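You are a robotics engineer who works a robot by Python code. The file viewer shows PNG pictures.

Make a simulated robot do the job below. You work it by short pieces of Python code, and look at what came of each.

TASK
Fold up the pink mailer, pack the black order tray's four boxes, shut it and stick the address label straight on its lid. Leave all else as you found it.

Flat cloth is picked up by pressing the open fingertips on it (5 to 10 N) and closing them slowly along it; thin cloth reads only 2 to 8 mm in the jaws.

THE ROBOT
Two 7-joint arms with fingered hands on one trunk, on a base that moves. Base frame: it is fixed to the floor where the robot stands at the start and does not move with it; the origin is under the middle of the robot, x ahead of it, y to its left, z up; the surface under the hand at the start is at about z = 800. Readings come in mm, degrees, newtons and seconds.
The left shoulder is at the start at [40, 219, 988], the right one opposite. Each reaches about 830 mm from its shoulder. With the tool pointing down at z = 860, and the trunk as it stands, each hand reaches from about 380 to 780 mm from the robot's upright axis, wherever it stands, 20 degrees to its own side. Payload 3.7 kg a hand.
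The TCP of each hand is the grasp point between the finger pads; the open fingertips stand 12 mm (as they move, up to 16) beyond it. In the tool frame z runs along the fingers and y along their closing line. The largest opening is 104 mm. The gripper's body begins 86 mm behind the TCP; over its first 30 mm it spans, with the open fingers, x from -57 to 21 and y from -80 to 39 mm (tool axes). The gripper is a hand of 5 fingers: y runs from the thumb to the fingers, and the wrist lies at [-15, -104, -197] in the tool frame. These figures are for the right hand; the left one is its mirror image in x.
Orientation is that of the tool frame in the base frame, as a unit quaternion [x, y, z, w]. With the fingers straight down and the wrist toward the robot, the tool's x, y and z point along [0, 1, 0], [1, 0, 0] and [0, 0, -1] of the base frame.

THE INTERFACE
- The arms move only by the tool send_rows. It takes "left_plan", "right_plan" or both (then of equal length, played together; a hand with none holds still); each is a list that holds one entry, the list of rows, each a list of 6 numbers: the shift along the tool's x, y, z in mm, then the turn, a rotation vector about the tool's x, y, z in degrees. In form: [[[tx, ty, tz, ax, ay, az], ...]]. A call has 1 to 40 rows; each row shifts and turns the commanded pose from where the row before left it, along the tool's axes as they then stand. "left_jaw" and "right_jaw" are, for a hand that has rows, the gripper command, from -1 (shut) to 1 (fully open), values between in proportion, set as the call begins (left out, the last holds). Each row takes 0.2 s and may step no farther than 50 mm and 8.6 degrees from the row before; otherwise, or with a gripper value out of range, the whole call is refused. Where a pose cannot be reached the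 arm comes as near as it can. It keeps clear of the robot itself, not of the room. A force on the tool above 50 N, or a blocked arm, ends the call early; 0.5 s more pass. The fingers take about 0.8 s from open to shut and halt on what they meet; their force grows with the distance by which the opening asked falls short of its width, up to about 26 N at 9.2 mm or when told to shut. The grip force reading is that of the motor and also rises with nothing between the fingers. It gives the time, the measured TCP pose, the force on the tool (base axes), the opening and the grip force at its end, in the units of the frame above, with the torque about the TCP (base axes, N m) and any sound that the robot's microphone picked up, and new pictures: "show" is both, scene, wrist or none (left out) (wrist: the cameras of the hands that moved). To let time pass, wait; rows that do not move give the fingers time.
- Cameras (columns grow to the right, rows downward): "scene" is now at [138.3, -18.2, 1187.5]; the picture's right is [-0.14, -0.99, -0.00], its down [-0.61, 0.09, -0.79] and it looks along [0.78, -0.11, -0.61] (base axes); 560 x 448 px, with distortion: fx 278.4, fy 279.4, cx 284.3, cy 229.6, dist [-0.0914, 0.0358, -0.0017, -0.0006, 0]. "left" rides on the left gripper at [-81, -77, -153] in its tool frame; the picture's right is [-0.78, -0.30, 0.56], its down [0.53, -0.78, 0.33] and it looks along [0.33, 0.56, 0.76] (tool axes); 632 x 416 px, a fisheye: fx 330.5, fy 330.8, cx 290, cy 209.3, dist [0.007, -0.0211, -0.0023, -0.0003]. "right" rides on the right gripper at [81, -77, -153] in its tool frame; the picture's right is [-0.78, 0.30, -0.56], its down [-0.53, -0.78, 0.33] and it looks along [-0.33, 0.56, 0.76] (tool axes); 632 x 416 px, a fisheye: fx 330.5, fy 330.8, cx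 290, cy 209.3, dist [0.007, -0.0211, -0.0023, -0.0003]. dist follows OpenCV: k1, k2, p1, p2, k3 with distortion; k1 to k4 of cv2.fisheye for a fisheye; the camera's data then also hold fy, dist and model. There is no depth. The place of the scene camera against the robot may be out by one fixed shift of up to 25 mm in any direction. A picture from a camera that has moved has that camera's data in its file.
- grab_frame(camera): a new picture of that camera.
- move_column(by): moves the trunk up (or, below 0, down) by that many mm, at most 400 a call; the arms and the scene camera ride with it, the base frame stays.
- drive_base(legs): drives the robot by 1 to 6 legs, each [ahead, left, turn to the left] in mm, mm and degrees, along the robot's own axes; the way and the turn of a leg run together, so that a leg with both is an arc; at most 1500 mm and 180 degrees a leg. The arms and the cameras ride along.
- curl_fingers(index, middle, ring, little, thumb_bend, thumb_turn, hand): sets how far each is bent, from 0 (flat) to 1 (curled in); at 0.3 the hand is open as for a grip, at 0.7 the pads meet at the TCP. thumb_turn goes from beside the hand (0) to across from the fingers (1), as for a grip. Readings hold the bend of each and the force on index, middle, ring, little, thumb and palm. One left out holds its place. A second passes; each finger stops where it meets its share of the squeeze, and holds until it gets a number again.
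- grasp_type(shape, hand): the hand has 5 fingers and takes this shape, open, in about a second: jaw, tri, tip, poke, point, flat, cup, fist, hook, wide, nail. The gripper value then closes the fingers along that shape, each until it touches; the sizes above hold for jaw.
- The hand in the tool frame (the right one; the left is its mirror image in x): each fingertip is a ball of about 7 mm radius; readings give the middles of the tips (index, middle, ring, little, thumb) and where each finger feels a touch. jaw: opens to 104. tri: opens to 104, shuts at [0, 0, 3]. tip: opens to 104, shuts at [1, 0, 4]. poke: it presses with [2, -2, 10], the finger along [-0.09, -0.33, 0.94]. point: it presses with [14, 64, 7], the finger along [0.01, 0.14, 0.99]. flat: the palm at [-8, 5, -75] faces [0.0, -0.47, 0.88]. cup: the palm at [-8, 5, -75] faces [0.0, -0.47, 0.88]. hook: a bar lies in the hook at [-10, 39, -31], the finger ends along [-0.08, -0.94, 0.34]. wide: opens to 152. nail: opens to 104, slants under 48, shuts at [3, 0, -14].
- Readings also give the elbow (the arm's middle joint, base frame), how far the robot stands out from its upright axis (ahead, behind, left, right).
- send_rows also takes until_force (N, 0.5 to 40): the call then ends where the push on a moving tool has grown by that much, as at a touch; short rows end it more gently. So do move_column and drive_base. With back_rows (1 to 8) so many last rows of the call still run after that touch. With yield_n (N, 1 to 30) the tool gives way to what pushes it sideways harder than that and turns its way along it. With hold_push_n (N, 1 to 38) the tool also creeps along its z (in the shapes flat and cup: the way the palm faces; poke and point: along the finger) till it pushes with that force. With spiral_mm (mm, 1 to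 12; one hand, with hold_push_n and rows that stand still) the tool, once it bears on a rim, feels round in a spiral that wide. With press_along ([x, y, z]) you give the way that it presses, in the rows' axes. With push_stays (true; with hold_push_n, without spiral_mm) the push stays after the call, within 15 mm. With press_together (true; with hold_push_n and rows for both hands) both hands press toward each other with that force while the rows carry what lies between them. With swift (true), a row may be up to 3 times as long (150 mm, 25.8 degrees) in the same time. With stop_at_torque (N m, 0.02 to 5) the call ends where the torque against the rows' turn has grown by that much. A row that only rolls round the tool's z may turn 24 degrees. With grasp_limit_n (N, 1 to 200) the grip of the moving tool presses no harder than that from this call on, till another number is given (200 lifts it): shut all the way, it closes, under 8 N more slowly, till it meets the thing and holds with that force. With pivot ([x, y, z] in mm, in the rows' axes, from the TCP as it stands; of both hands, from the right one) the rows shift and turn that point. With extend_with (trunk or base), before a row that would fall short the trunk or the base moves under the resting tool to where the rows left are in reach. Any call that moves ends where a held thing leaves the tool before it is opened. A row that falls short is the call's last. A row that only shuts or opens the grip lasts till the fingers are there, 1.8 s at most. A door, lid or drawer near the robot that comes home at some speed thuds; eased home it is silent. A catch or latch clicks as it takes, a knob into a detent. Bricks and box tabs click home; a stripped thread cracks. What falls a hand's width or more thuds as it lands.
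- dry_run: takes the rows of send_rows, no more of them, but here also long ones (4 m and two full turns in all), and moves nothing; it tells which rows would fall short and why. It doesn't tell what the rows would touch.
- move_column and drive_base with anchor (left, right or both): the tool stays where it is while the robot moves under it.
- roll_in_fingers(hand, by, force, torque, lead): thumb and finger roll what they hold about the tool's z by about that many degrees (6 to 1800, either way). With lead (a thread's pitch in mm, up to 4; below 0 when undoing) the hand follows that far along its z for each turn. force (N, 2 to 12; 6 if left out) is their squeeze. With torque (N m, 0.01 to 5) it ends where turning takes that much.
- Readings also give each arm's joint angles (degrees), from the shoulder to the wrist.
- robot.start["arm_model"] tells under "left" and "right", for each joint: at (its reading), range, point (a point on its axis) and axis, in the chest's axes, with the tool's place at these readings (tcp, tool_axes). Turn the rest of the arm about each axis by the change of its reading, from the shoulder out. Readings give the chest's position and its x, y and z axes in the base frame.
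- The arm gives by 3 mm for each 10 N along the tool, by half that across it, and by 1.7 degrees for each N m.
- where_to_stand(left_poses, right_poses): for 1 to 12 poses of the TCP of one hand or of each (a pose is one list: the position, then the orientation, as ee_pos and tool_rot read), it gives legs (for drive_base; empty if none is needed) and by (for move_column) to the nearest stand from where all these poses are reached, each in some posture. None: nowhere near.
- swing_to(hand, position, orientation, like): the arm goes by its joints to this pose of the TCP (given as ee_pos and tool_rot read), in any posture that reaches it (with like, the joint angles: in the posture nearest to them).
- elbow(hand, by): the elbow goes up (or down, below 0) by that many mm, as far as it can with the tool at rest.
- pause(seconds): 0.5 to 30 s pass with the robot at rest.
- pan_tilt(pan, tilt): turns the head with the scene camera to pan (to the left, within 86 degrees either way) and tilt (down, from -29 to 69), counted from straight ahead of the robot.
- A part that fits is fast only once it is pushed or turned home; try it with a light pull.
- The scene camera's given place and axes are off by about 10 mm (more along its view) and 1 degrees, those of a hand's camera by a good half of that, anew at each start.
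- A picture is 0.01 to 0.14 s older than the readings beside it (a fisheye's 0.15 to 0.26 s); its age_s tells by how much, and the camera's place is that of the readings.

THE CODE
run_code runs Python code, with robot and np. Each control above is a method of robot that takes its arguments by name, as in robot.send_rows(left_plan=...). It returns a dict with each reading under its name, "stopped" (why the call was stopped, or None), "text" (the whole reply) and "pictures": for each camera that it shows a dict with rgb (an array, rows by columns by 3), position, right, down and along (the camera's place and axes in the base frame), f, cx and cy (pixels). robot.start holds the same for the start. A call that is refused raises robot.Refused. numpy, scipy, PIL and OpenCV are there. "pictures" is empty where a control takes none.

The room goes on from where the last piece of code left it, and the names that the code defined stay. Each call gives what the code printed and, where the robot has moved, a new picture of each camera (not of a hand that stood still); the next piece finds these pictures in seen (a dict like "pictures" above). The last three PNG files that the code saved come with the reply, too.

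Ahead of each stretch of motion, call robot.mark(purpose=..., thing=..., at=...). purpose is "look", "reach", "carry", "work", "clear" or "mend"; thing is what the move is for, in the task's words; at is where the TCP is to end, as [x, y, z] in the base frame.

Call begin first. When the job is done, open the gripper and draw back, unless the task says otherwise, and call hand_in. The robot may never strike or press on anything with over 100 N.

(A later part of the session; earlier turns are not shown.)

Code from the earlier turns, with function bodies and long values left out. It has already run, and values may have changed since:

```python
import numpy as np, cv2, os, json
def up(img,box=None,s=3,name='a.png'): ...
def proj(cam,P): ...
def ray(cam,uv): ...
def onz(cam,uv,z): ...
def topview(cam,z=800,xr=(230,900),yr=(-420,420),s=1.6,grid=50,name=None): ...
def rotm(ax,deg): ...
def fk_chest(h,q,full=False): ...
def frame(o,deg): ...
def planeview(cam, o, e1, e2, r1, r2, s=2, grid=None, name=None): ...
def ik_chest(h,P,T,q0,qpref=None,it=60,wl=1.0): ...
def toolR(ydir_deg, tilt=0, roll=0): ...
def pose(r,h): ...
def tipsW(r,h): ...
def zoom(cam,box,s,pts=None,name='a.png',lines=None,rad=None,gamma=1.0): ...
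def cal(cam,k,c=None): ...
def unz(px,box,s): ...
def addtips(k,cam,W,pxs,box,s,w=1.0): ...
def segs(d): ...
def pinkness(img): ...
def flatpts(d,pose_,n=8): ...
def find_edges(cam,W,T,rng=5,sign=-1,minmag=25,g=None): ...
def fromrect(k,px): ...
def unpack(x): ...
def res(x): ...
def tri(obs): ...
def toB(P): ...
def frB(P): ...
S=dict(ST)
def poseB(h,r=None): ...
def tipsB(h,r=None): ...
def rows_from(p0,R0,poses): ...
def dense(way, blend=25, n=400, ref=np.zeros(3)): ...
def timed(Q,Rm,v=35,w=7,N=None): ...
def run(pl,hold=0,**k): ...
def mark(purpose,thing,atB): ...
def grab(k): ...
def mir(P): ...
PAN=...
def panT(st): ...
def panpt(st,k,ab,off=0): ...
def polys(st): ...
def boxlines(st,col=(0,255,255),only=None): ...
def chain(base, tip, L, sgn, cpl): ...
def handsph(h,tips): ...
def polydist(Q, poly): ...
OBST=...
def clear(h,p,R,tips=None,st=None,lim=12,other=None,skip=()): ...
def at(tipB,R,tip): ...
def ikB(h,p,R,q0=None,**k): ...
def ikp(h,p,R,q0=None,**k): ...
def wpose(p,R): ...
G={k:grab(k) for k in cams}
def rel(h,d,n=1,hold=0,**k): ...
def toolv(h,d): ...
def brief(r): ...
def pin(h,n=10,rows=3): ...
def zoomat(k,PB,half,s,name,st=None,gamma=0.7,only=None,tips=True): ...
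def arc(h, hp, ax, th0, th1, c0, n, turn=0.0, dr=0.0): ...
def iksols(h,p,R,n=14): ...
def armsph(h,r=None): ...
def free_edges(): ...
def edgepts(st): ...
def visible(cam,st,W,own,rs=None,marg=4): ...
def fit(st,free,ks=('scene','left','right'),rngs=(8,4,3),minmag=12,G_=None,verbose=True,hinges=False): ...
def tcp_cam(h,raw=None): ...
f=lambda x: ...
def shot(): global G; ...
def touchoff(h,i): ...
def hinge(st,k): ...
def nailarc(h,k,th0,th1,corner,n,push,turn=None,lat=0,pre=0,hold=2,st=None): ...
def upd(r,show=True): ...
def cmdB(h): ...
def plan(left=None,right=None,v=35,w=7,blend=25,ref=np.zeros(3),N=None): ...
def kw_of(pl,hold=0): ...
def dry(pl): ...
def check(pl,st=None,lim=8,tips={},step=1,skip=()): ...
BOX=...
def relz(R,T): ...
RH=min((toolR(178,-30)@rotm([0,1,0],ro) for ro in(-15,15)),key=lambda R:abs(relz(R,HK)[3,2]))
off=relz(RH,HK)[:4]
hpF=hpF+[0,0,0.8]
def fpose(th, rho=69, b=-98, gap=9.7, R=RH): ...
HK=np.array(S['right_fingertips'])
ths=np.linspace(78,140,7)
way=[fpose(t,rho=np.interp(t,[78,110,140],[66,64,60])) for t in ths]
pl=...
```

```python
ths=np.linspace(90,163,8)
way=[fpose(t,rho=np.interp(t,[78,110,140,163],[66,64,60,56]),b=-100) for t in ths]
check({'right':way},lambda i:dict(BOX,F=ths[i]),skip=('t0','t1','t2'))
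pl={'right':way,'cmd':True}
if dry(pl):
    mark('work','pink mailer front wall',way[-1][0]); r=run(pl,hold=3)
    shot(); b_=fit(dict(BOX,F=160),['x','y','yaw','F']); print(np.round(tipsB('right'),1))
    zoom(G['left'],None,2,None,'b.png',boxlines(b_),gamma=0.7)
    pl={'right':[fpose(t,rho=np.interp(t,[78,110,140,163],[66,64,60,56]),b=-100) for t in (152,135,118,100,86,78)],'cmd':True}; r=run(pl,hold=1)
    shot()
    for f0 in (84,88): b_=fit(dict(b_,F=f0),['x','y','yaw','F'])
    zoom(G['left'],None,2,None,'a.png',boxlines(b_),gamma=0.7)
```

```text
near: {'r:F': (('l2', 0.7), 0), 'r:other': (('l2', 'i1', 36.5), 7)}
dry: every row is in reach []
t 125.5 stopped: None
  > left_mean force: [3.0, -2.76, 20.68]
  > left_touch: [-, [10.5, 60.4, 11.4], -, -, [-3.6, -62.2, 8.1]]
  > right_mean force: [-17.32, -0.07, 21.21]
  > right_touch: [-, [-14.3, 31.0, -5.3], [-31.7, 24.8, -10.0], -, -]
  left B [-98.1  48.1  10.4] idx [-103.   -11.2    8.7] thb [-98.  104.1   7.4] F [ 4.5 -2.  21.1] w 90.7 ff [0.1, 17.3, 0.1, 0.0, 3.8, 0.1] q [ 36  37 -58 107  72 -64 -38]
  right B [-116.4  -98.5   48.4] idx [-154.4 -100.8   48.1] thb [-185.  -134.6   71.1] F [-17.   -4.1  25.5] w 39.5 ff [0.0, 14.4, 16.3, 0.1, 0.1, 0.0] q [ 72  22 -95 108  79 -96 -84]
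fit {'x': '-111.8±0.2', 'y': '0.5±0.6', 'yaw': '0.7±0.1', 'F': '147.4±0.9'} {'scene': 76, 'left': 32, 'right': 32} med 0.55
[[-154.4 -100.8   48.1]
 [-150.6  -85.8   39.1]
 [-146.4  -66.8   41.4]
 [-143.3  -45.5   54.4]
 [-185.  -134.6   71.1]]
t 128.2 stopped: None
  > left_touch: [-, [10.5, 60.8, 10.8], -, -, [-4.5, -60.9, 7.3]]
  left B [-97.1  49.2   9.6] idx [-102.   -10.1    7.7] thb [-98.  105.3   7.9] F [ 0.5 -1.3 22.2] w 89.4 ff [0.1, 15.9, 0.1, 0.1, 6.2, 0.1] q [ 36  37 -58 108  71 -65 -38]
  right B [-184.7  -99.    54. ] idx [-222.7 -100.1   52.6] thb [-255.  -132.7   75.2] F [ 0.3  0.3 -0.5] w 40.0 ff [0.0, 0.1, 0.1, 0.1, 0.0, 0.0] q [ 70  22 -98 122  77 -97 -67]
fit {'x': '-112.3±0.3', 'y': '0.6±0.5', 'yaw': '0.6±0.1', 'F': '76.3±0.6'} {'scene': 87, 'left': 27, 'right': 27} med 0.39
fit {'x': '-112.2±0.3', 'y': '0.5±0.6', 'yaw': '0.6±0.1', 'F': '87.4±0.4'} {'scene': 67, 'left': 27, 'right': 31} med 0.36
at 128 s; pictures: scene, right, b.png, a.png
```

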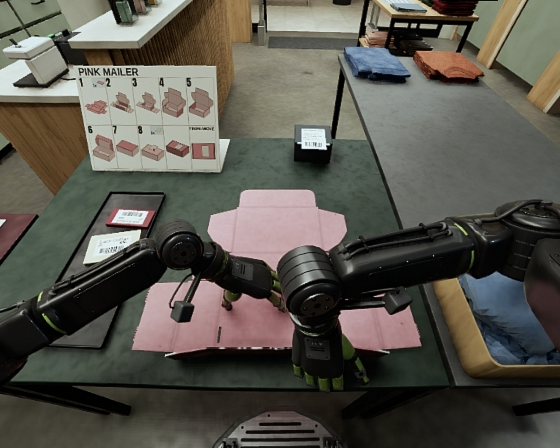

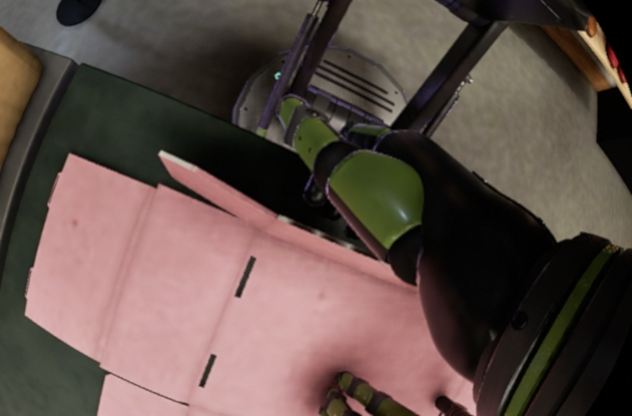

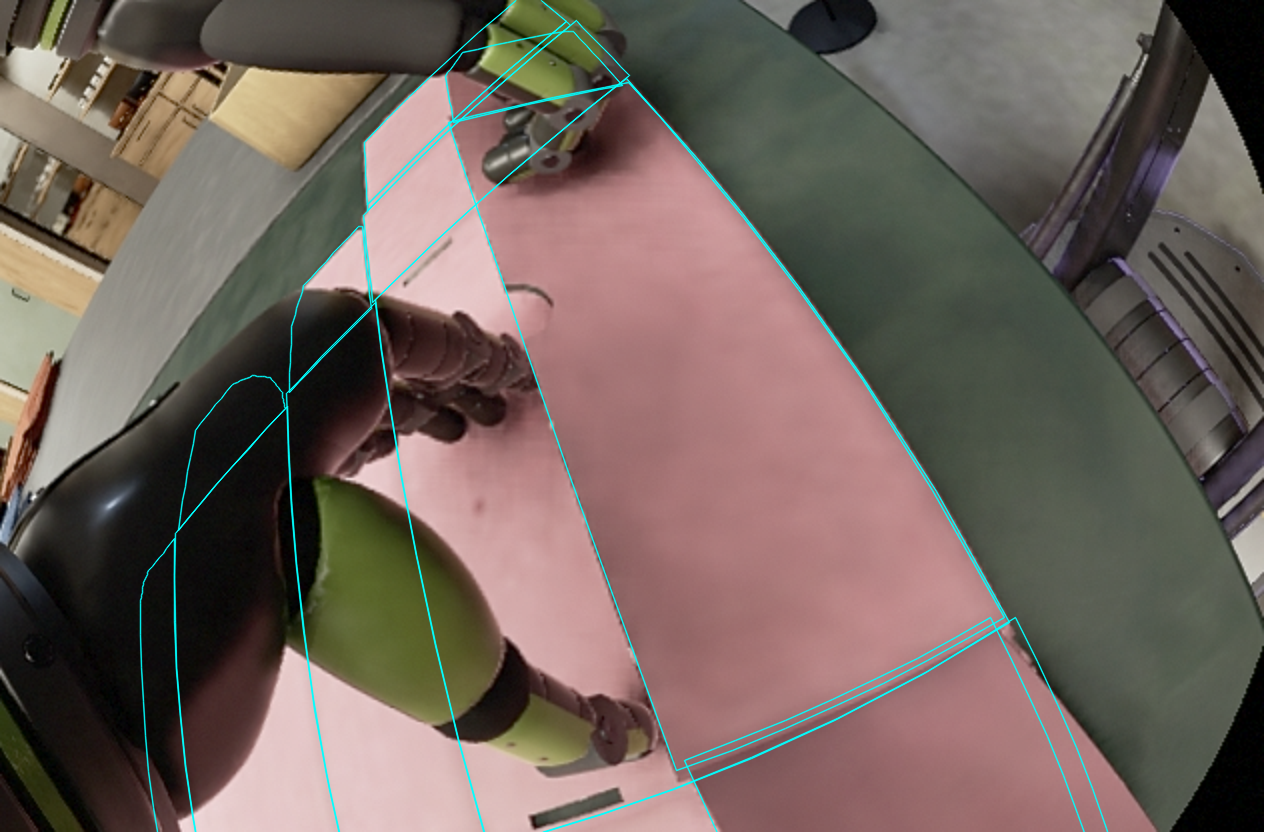

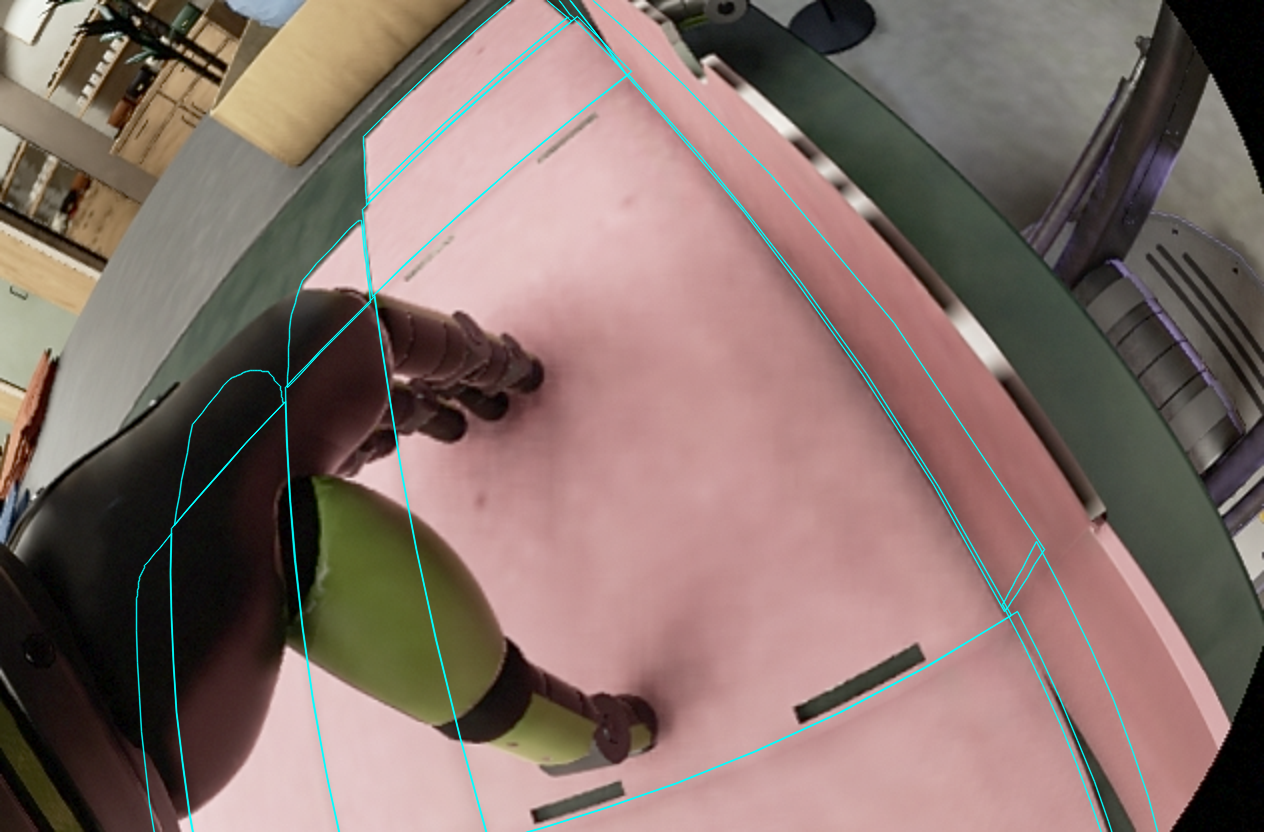

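```python
def panT(st):
    R0=rotm([0,0,1],st['yaw']); t0=np.array([st['x'],st['y'],st['z']])
    if st.get('pitch',0):
        pv=np.array([st.get('pv',384.),0,-2.7]); Ri=rotm([0,1,0],st['pitch']); t0=t0+R0@(pv-Ri@pv); R0=R0@Ri
    if st.get('roll',0):
        pv=np.array([0,st.get('rv',0.),-2.7]); Ri=rotm([1,0,0],st['roll']); t0=t0+R0@(pv-Ri@pv); R0=R0@Ri
    T={'base':(R0,t0)}
    def get(k):
        if k not in T:
            par,p,ax,_=PAN[k]; R,t=get(par); p=np.r_[p,-0.8]; Ri=rotm(np.r_[ax,0],st[k])
            T[k]=(R@Ri,R@(p-Ri@p)+t)
        return T[k]
    for k in PAN: get(k)
    return T
BOX.update(x=-112.3,y=0.6,yaw=0.6,F=79,eFL=-4,eFR=-10,pitch=0.,roll=0.)
BOX=fit(BOX,['x','y','yaw','F','eFL','eFR'],rngs=(6,4,3))
zoom(G['scene'],(120,260,440,400),4,None,'a.png',boxlines(BOX),gamma=0.8)
HKL=HK*[-1,1,1]; HKL=np.array([[-8.1,34.4,-15.],[9.7,40.2,-8.],[28.2,33.2,-15.1],[47.,25.2,-28.6],[-48.,50.1,-42.4]])
stU=dict(BOX,pitch=17.)
for ro in (0,-10,10):
    RLh=toolR(15,-8)@rotm([0,1,0],ro); print(ro,relz(RLh,HKL).tolist())
e=panpt(stU,'dL',(287,165)); print('edge',e)
```

```text
fit {'x': '-111.5±0.3', 'y': '0.9±0.5', 'yaw': '0.5±0.1', 'F': '79.9±0.2', 'eFL': '-7.6±1.0', 'eFR': '-8.9±0.8'} {'scene': 75, 'left': 37, 'right': 35} med 0.46
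0 [[0.0, 0.0, 0.0], [-0.0, 18.4, -7.7], [-10.5, 34.8, 0.3], [-21.2, 51.4, 14.7], [29.0, -33.5, 24.9]]
-10 [[0.0, 0.0, 0.0], [-0.0, 16.9, -10.7], [-11.2, 34.0, -6.0], [-22.9, 52.5, 5.1], [28.5, -28.1, 31.4]]
10 [[0.0, 0.0, 0.0], [0.2, 19.5, -4.6], [-9.5, 34.4, 6.5], [-19.1, 48.6, 24.0], [29.1, -37.8, 17.7]]
edge [179.1451242  168.38360742  28.2420782 ]
at 128 s; pictures: a.png
```

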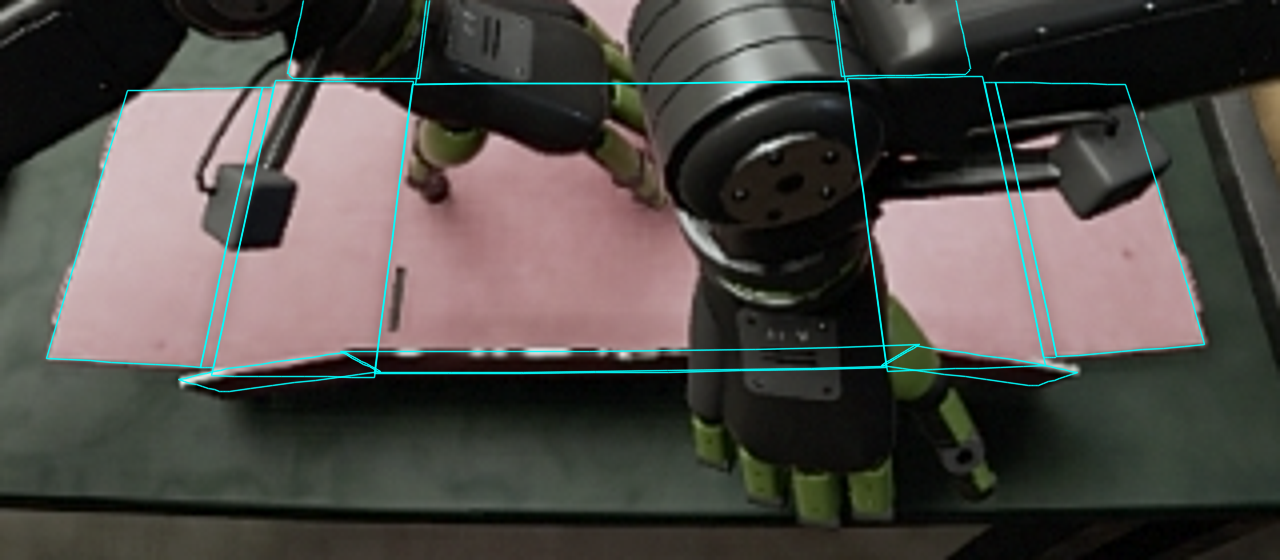

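```python
RLh=toolR(35,-10)@rotm([0,1,0],10); print(relz(RLh,HKL).tolist())
stU=dict(BOX,pitch=17.)
cU=panpt(stU,'dL',(272,171)); print('under',cU)
dirL=np.array([np.cos(np.radians(35)),np.sin(np.radians(35)),0])
cW=np.r_[cU[:2],11.5]+dirL*32
print(clear('left',*at(cW,RLh,HKL[0]),tips=HKL,st=stU)); print(clear('left',*at(np.r_[cU[:2],11.5],RLh,HKL[0]),tips=HKL,st=stU))
RP=toolR(176,-18); gp=panpt(BOX,'F',(-141,-30),-1.3); print(gp)
pL,RLc=poseB('left'); pR,RRc=poseB('right')
tL=at(cW+[0,0,32],RLh,HKL[0]); tR=(gp-RP[:,2]*48,RP)
pl=plan(left=[(pL+[6,6,35],RLc),(np.array([40,130,55.]),toolR(-30,-4)),tL],right=[(pR+[-3,5,42],RRc),tR],blend=20)
check(pl,BOX)
if dry(pl):
    mark('reach','pink mailer front wall and lid',tL[0]); r=run(pl)
    r=upd(robot.grasp_type(shape='hook',hand='left'),False); r=upd(robot.grasp_type(shape='tip',hand='right'))
    HKL=np.array(S['left_fingertips']); TIPR=np.array(S['right_fingertips']); print(HKL,TIPR)
    shot(); BOX=fit(BOX,['x','y','yaw','F'])
    zoom(G['left'],None,2,tipsW(S,'left'),'a.png',boxlines(BOX),gamma=0.7,rad=7); zoom(G['right'],None,2,tipsW(S,'right'),'b.png',boxlines(BOX),gamma=0.7,rad=7)
```

```text
[[0.0, 0.0, 0.0], [-6.6, 18.3, -4.8], [-20.6, 29.2, 6.5], [-33.9, 39.6, 24.2], [40.8, -25.2, 17.0]]
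under [164.74960613 174.26032306  32.62765377]
{'table': ('m2', 1.3)}
{'dL': ('i1', -0.1), 'table': ('m2', 1.3)}
[-201.71950435  -29.89116634   59.95575516]
near: {'r:F': (('l2', -0.5), 2)}
dry: every row is in reach []
t 135.2 stopped: None
  left B [153.1 182.9  32.4] idx [202.9 212.4  18.4] thb [105.2 149.2  39.7] F [ 0.4 -0.   0. ] w 98.7 ff [0.0, 0.1, 0.0, 0.0, 0.0, 0.0] q [ 57  10 -47  55  14 -91  58]
  right B [-214.9  -30.1  105.3] idx [-252.3  -34.6  110.8] thb [-277.5  -74.6  130.2] F [ 0.1 -0.2 -0.5] w 40.0 ff [0.0, 0.0, 0.0, 0.0, 0.0, 0.1] q [ 70  18 -85 122  91 -93 -72]
t 137.7 stopped: None
  left B [153.1 183.   32.2] idx [188.9 194.3  41.3] thb [229.8 167.6  55. ] F [ 0.2  0.5 -0.1] w 40.0 ff [0.1, 0.0, 0.0, 0.0, 0.0, 0.0] q [ 57  10 -47  55  14 -91  58]
  right B [-214.9  -30.2  105.2] idx [-267.1  -27.1   85.3] thb [-161.4  -40.1  119. ] F [ 0.5 -0.5 -0.2] w 94.3 ff [0.0, 0.0, 0.1, 0.0, 0.0, 0.0] q [ 70  18 -85 122  91 -93 -72]
[[ -8.1  33.7 -17. ]
 [ 11.4  37.  -10.2]
 [ 29.4  32.3 -14.4]
 [ 47.1  21.4 -29.6]
 [-49.4  49.3 -42.1]] [[  0.6  55.9   2.9]
 [ -9.4  -1.3 -43.5]
 [-25.1  -6.4 -52.9]
 [-38.   -8.2 -56.3]
 [  6.1 -55.7   3.5]]
fit {'x': '-111.9±0.2', 'y': '0.5±0.3', 'yaw': '0.6±0.1', 'F': '79.0±0.3'} {'scene': 93, 'left': 26, 'right': 30} med 0.31
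at 138 s; pictures: scene, right, left, a.png, b.png
```

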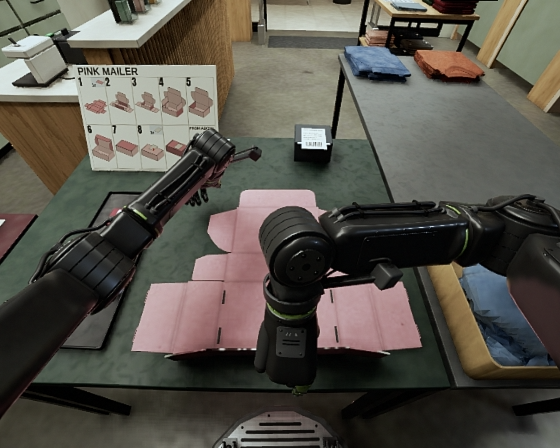

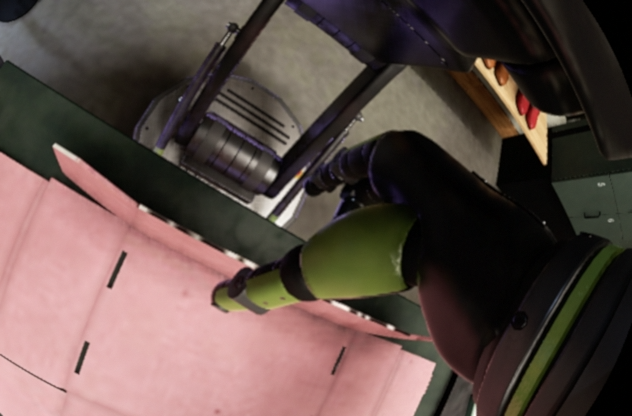

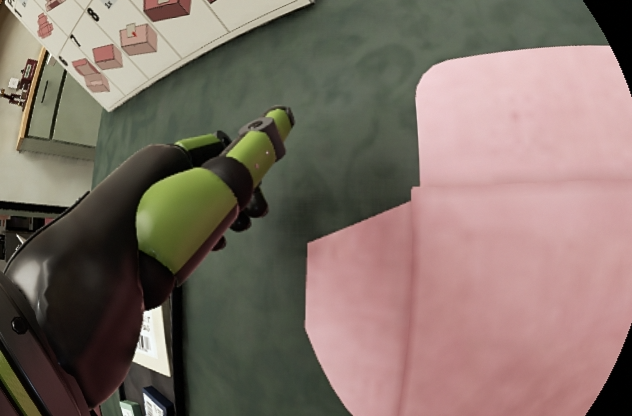

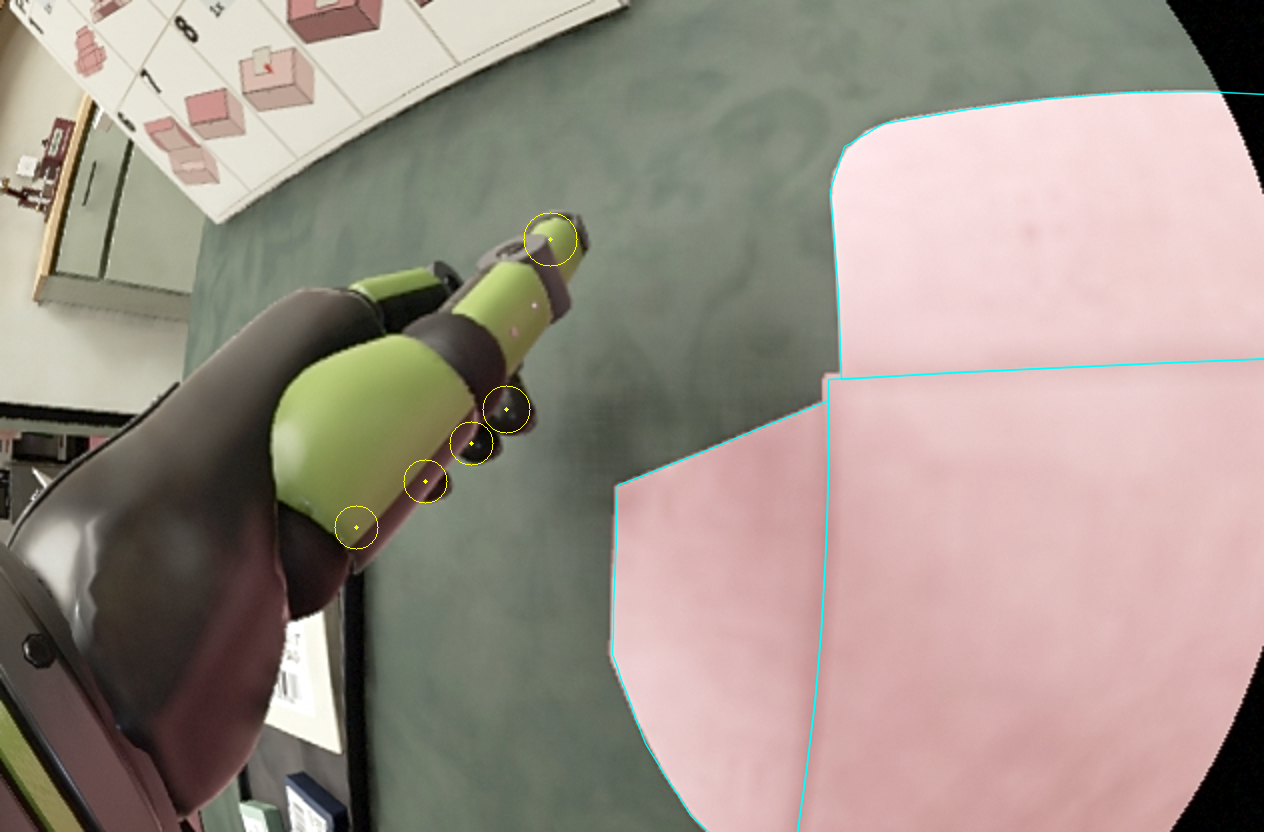

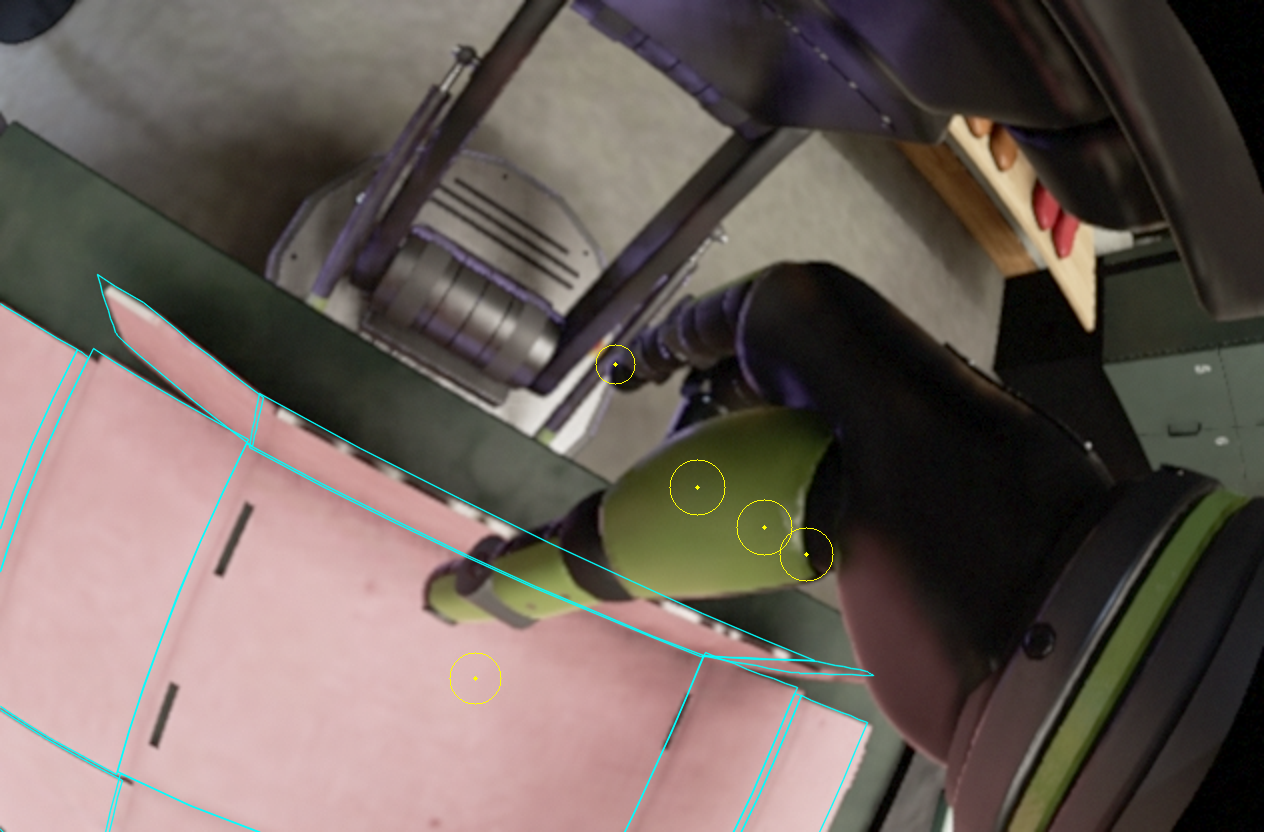

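```python
print(relz(RLh,HKL).tolist())
stU=dict(BOX,pitch=18.)
cU=panpt(stU,'dL',(271,171)); cW=np.r_[cU[:2],12.5]+dirL*33
gp=panpt(BOX,'F',(-141,-30),-1.3)
pl=plan(left=[at(cW,RLh,HKL[0])],right=[(gp-RP[:,2]*2,RP)],N=5)
if dry(pl):
    mark('reach','pink mailer front wall',gp); r=run(pl,right_jaw=-0.3)
    r=upd(robot.send_rows(right_plan=[[[0]*6]*2],right_jaw=-1,grasp_limit_n=12))
    print(S['right_fingertips'])
    if 0<S['right_grip_width']<6 or S['right_finger forces'][0]>3:
        p,R=poseB('right'); g0=panpt(BOX,'F',(-141,-30),-1.3)
        way=[(p+panpt(dict(BOX,pitch=t),'F',(-141,-30),-1.3)-g0,rotm([0,1,0],t*0.4)@R) for t in (6,12,18)]
        pl=plan(right=way,v=22)
        if dry(pl):
            mark('work','pink mailer (lift its front)',way[-1][0]); r=run(pl,hold=1)
            shot(); b_=fit(stU,['x','y','yaw','pitch','K','lid'],rngs=(8,5,3))
            zoom(G['left'],None,2,tipsW(S,'left'),'a.png',boxlines(b_),gamma=0.7,rad=7); zoom(G['scene'],None,2,None,'b.png',boxlines(b_),gamma=0.8)
```

```text
[[0.0, 0.0, 0.0], [-9.5, 18.2, -3.8], [-22.0, 30.2, 4.1], [-36.7, 38.0, 23.8], [40.9, -26.3, 14.6]]
dry: every row is in reach []
t 141.7 stopped: None
  left B [155.1 181.9   2.9] idx [190.8 193.3  12.2] thb [231.5 166.6  26.6] F [-0.1 -0.5 -0.3] w 40.0 ff [0.0, 0.1, 0.1, 0.0, 0.0, 0.1] q [ 55   9 -47  51  13 -86  59]
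  right B [-204.8  -28.6   63.3] idx [-227.1  -26.7   51.6] thb [-180.5  -30.9   69.2] F [ 0.3  0.8 -0.1] w 36.6 ff [0.0, 0.0, 0.0, 0.0, 0.0, 0.0] q [ 66  19 -89 119  85 -90 -77]
t 143.8 stopped: None
  > left_mean force: [0.0, 0.12, -0.09]
  > right_mean force: [-0.06, -0.01, 0.18]
  > right_touch: [[1.2, 1.4, 3.6], -, -, -, [1.5, -2.0, 2.6]]
  left B [155.1 181.9   3. ] idx [190.8 193.3  12.3] thb [231.5 166.6  26.7] F [-0.2  0.1  0. ] w 40.0 ff [0.0, 0.1, 0.1, 0.1, 0.0, 0.0] q [ 55   9 -47  51  13 -86  59]
  right B [-205.   -28.7   63.2] idx [-208.4  -29.8   57.6] thb [-198.1  -29.    62.7] F [ 1.3 -0.2  0.2] w 0.0 ff [10.7, 0.1, 0.1, 0.0, 10.5, 0.0] q [ 66  19 -89 119  85 -90 -77]
[[1.4, 4.9, 4.3], [-7.9, -3.8, -51.0], [-24.9, -7.1, -59.7], [-36.3, -8.2, -65.0], [-0.2, -6.4, 2.7]]
dry: every row is in reach []
t 146.1 stopped: None
  > right_touch: [[0.7, 1.9, 5.4], -, -, -, [0.0, -2.5, 2.1]]
  left B [155.2 181.7   2.8] idx [190.9 193.   12.1] thb [231.7 166.3  26.5] F [-0.2  0.2 -0.4] w 40.0 ff [0.1, 0.1, 0.0, 0.0, 0.0, 0.1] q [ 55   9 -47  50  13 -86  59]
  right B [-162.   -29.1  208.4] idx [-165.9  -31.1  204.4] thb [-153.1  -29.3  207.2] F [ 0.3  0.3 -1.2] w 0.0 ff [11.1, 0.0, 0.0, 0.0, 11.0, 0.0] q [ 83  18 -77 110 113 -99 -81]
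fit {'x': '-103.4±0.4', 'y': '-2.3±0.5', 'yaw': '1.5±0.1', 'pitch': '17.7±0.1', 'K': '-2.4±0.4', 'lid': '3.2±0.6'} {'scene': 83, 'left': 22, 'right': 18} med 0.43
at 146 s; pictures: scene, right, left, a.png, b.png
```

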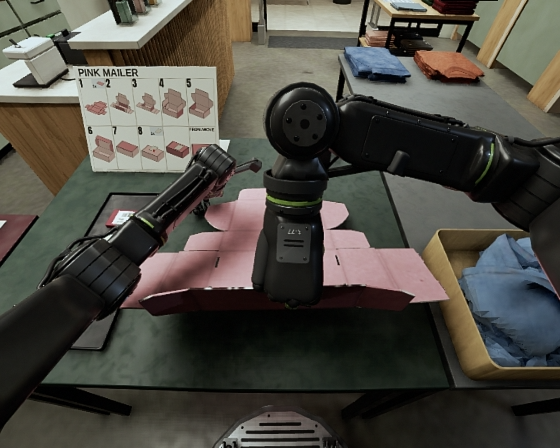

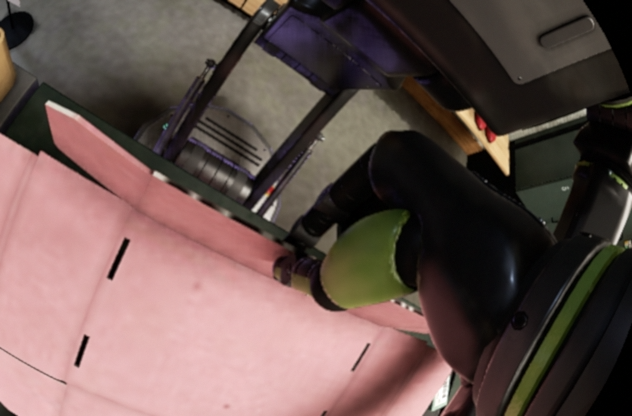

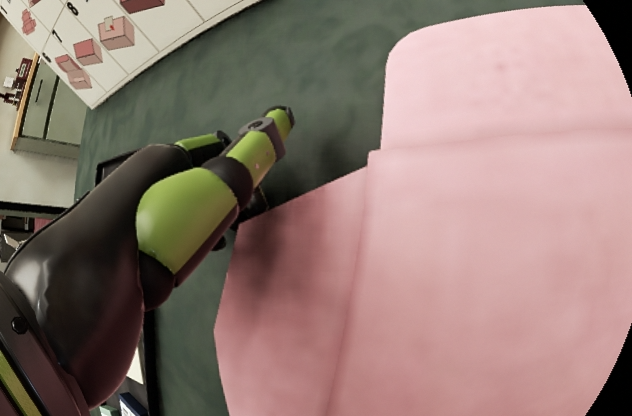

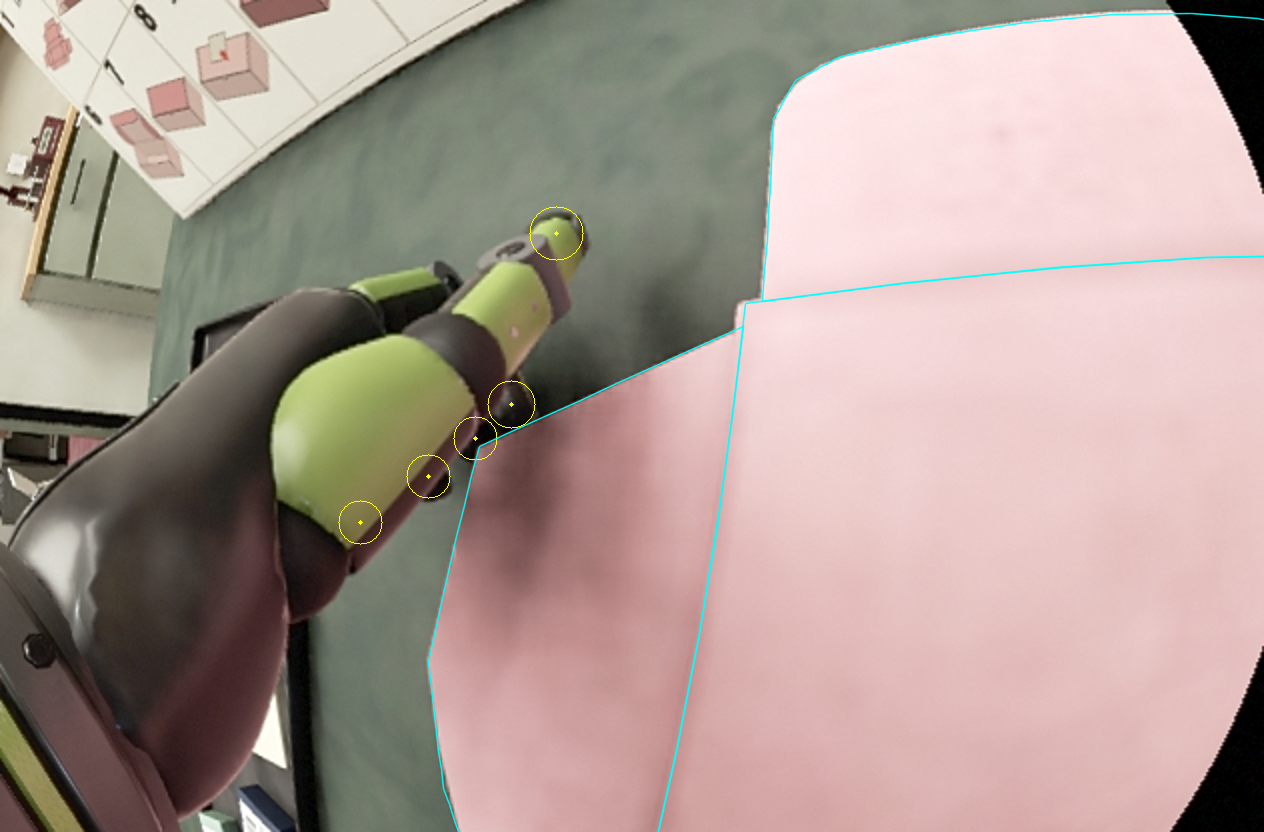

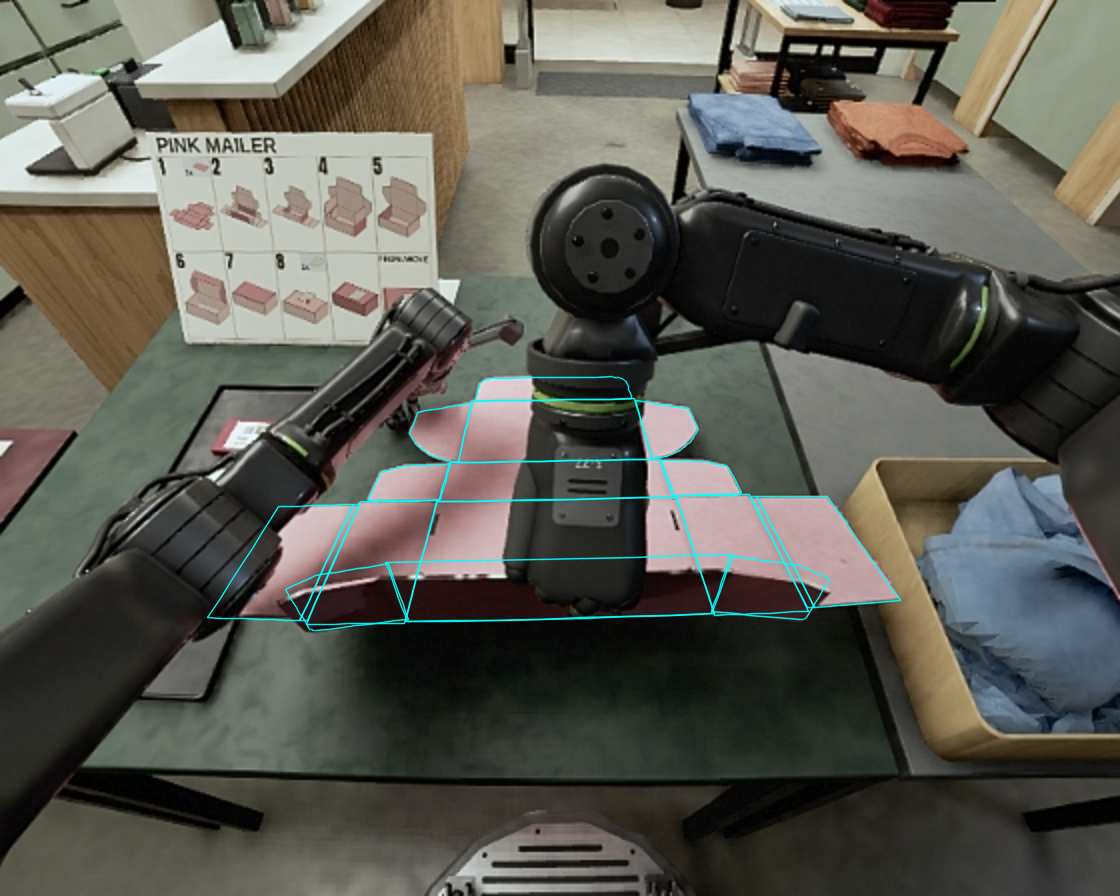

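```python
import inspect
shot()
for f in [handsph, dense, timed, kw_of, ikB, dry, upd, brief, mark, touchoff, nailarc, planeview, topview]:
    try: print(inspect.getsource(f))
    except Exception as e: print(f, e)
print(PAN); print(OBST)
b2=fit(dict(b_,F=68),['x','y','yaw','pitch','F','K','lid'])
zoom(G['scene'],None,2,np.r_[tipsW(S,'right'),tipsW(S,'left')],'a.png',boxlines(b2))
zoom(G['left'],None,1.7,np.r_[tipsW(S,'right'),tipsW(S,'left')],'b.png',boxlines(b2),gamma=0.8)
zoom(G['right'],None,1.7,np.r_[tipsW(S,'right'),tipsW(S,'left')],'c.png',boxlines(b2),gamma=0.8)
```

```text
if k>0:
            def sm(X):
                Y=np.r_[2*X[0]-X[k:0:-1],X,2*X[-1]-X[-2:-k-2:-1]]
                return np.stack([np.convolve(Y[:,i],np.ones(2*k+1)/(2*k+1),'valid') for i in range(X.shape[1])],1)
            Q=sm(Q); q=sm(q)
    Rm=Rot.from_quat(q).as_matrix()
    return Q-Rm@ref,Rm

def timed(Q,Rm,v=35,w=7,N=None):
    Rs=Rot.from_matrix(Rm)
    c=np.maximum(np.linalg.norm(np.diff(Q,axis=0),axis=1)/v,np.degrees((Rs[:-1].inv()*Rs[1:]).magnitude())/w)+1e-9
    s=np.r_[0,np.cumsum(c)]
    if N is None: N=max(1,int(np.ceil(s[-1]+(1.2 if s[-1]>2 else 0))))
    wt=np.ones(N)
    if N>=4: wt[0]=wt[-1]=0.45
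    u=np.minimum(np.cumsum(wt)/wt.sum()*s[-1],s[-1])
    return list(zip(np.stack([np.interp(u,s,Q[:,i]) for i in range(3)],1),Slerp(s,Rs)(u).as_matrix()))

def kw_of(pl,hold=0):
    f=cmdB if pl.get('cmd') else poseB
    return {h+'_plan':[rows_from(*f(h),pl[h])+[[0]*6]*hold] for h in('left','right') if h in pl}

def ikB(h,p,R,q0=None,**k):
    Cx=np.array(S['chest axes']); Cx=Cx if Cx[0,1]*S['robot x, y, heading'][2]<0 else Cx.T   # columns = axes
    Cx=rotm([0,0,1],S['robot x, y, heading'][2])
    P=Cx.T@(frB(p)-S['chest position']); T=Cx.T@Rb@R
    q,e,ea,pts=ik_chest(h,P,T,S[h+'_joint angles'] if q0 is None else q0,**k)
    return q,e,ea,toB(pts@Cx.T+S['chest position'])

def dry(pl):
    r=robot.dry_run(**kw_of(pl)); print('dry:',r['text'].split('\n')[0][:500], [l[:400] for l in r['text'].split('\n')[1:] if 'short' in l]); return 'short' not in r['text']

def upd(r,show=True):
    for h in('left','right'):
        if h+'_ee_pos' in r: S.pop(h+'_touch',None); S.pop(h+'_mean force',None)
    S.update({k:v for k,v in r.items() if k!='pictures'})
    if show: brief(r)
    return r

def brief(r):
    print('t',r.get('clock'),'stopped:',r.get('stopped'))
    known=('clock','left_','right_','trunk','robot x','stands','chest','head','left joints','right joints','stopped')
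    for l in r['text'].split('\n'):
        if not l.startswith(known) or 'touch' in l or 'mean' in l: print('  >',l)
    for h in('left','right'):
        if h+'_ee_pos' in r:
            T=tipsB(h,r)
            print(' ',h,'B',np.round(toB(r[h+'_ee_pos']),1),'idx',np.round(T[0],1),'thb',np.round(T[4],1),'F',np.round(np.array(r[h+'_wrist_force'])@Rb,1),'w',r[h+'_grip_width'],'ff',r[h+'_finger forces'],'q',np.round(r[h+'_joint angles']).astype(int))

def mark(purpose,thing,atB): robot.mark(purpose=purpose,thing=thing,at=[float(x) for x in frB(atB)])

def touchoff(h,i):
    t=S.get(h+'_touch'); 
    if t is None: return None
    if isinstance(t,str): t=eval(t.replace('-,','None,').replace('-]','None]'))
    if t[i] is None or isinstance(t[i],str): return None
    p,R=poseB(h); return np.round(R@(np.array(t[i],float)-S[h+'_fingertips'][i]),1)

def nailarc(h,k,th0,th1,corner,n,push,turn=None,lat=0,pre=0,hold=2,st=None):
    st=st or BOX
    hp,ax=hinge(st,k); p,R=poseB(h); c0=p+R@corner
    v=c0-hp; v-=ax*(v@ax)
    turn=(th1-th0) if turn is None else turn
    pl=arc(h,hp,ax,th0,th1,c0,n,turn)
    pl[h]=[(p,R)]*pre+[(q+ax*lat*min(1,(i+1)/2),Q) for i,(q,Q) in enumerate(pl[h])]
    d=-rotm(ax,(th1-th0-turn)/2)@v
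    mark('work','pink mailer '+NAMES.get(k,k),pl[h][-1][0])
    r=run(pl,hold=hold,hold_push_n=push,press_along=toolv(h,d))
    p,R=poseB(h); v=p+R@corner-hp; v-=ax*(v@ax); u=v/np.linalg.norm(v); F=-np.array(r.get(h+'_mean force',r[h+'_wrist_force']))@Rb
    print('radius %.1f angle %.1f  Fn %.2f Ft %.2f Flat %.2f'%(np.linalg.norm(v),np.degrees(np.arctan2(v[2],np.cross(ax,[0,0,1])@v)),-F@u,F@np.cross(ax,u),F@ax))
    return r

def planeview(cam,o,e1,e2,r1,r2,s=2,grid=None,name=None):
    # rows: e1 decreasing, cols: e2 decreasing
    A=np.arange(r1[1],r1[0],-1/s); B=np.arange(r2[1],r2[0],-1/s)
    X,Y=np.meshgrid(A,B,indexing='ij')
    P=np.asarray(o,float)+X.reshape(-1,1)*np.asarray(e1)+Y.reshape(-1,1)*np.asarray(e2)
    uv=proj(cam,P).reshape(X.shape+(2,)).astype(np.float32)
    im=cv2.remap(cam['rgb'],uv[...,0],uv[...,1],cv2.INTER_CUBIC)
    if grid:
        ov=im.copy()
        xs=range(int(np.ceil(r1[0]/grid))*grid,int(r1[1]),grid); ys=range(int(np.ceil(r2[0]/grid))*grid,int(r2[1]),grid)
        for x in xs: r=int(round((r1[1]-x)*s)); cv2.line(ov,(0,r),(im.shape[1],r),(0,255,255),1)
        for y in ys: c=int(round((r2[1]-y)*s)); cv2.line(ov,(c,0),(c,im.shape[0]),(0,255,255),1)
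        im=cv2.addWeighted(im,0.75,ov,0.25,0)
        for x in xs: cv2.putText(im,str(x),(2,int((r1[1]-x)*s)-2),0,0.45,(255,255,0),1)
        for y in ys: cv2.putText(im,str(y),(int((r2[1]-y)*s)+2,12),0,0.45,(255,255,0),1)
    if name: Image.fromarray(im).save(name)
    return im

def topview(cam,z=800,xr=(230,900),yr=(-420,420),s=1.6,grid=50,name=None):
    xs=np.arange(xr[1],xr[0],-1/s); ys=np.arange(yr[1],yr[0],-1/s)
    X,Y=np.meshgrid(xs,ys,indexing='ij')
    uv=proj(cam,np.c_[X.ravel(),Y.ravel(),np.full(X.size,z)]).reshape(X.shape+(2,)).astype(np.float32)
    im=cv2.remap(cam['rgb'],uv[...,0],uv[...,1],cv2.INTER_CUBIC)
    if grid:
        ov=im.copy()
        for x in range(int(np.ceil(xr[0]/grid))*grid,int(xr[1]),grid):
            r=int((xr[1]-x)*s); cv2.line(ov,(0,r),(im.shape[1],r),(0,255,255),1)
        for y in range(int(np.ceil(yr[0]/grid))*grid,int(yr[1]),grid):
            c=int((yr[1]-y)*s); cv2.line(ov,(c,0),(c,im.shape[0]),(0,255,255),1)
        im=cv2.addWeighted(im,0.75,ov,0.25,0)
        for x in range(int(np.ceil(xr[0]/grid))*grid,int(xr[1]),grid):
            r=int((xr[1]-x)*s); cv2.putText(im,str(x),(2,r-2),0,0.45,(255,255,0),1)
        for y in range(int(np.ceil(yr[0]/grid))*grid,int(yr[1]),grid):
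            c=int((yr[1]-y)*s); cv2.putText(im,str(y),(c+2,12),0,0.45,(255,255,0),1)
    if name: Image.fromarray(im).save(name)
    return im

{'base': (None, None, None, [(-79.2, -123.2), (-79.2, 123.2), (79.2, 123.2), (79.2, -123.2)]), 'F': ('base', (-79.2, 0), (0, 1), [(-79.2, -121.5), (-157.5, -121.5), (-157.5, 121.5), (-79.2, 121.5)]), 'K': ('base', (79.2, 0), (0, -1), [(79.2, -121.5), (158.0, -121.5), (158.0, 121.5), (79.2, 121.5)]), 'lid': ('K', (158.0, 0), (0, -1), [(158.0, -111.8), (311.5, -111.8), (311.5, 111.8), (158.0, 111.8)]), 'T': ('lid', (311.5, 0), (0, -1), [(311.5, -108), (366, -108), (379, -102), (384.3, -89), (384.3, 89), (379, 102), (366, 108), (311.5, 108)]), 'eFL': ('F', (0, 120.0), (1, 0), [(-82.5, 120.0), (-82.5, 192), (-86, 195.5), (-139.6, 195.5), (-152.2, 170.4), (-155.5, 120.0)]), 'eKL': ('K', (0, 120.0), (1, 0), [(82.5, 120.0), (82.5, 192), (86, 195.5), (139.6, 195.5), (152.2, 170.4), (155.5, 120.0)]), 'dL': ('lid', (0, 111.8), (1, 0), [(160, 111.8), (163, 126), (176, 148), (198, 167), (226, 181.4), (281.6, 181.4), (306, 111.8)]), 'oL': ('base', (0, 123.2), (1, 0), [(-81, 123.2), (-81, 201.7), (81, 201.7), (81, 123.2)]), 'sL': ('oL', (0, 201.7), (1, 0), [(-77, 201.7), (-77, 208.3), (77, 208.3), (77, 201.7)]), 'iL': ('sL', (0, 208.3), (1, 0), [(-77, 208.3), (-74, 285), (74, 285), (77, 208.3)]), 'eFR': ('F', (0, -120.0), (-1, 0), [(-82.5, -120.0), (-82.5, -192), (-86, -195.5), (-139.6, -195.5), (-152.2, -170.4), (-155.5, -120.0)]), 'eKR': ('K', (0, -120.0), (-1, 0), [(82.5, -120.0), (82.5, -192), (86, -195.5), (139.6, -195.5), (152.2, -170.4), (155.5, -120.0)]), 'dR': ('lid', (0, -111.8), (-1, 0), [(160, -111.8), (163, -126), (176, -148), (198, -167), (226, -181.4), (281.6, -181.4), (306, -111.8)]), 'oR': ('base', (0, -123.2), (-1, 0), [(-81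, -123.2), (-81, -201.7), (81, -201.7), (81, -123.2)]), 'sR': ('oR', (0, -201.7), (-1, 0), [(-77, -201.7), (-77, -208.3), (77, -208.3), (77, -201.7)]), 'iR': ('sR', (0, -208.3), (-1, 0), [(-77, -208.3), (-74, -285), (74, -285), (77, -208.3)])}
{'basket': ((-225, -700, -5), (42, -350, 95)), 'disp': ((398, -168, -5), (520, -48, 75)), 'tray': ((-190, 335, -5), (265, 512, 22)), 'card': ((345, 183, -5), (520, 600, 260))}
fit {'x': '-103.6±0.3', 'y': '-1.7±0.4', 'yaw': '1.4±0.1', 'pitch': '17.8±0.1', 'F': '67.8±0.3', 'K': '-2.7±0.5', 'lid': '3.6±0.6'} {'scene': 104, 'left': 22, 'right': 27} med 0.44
at 146 s; pictures: a.png, b.png, c.png
```

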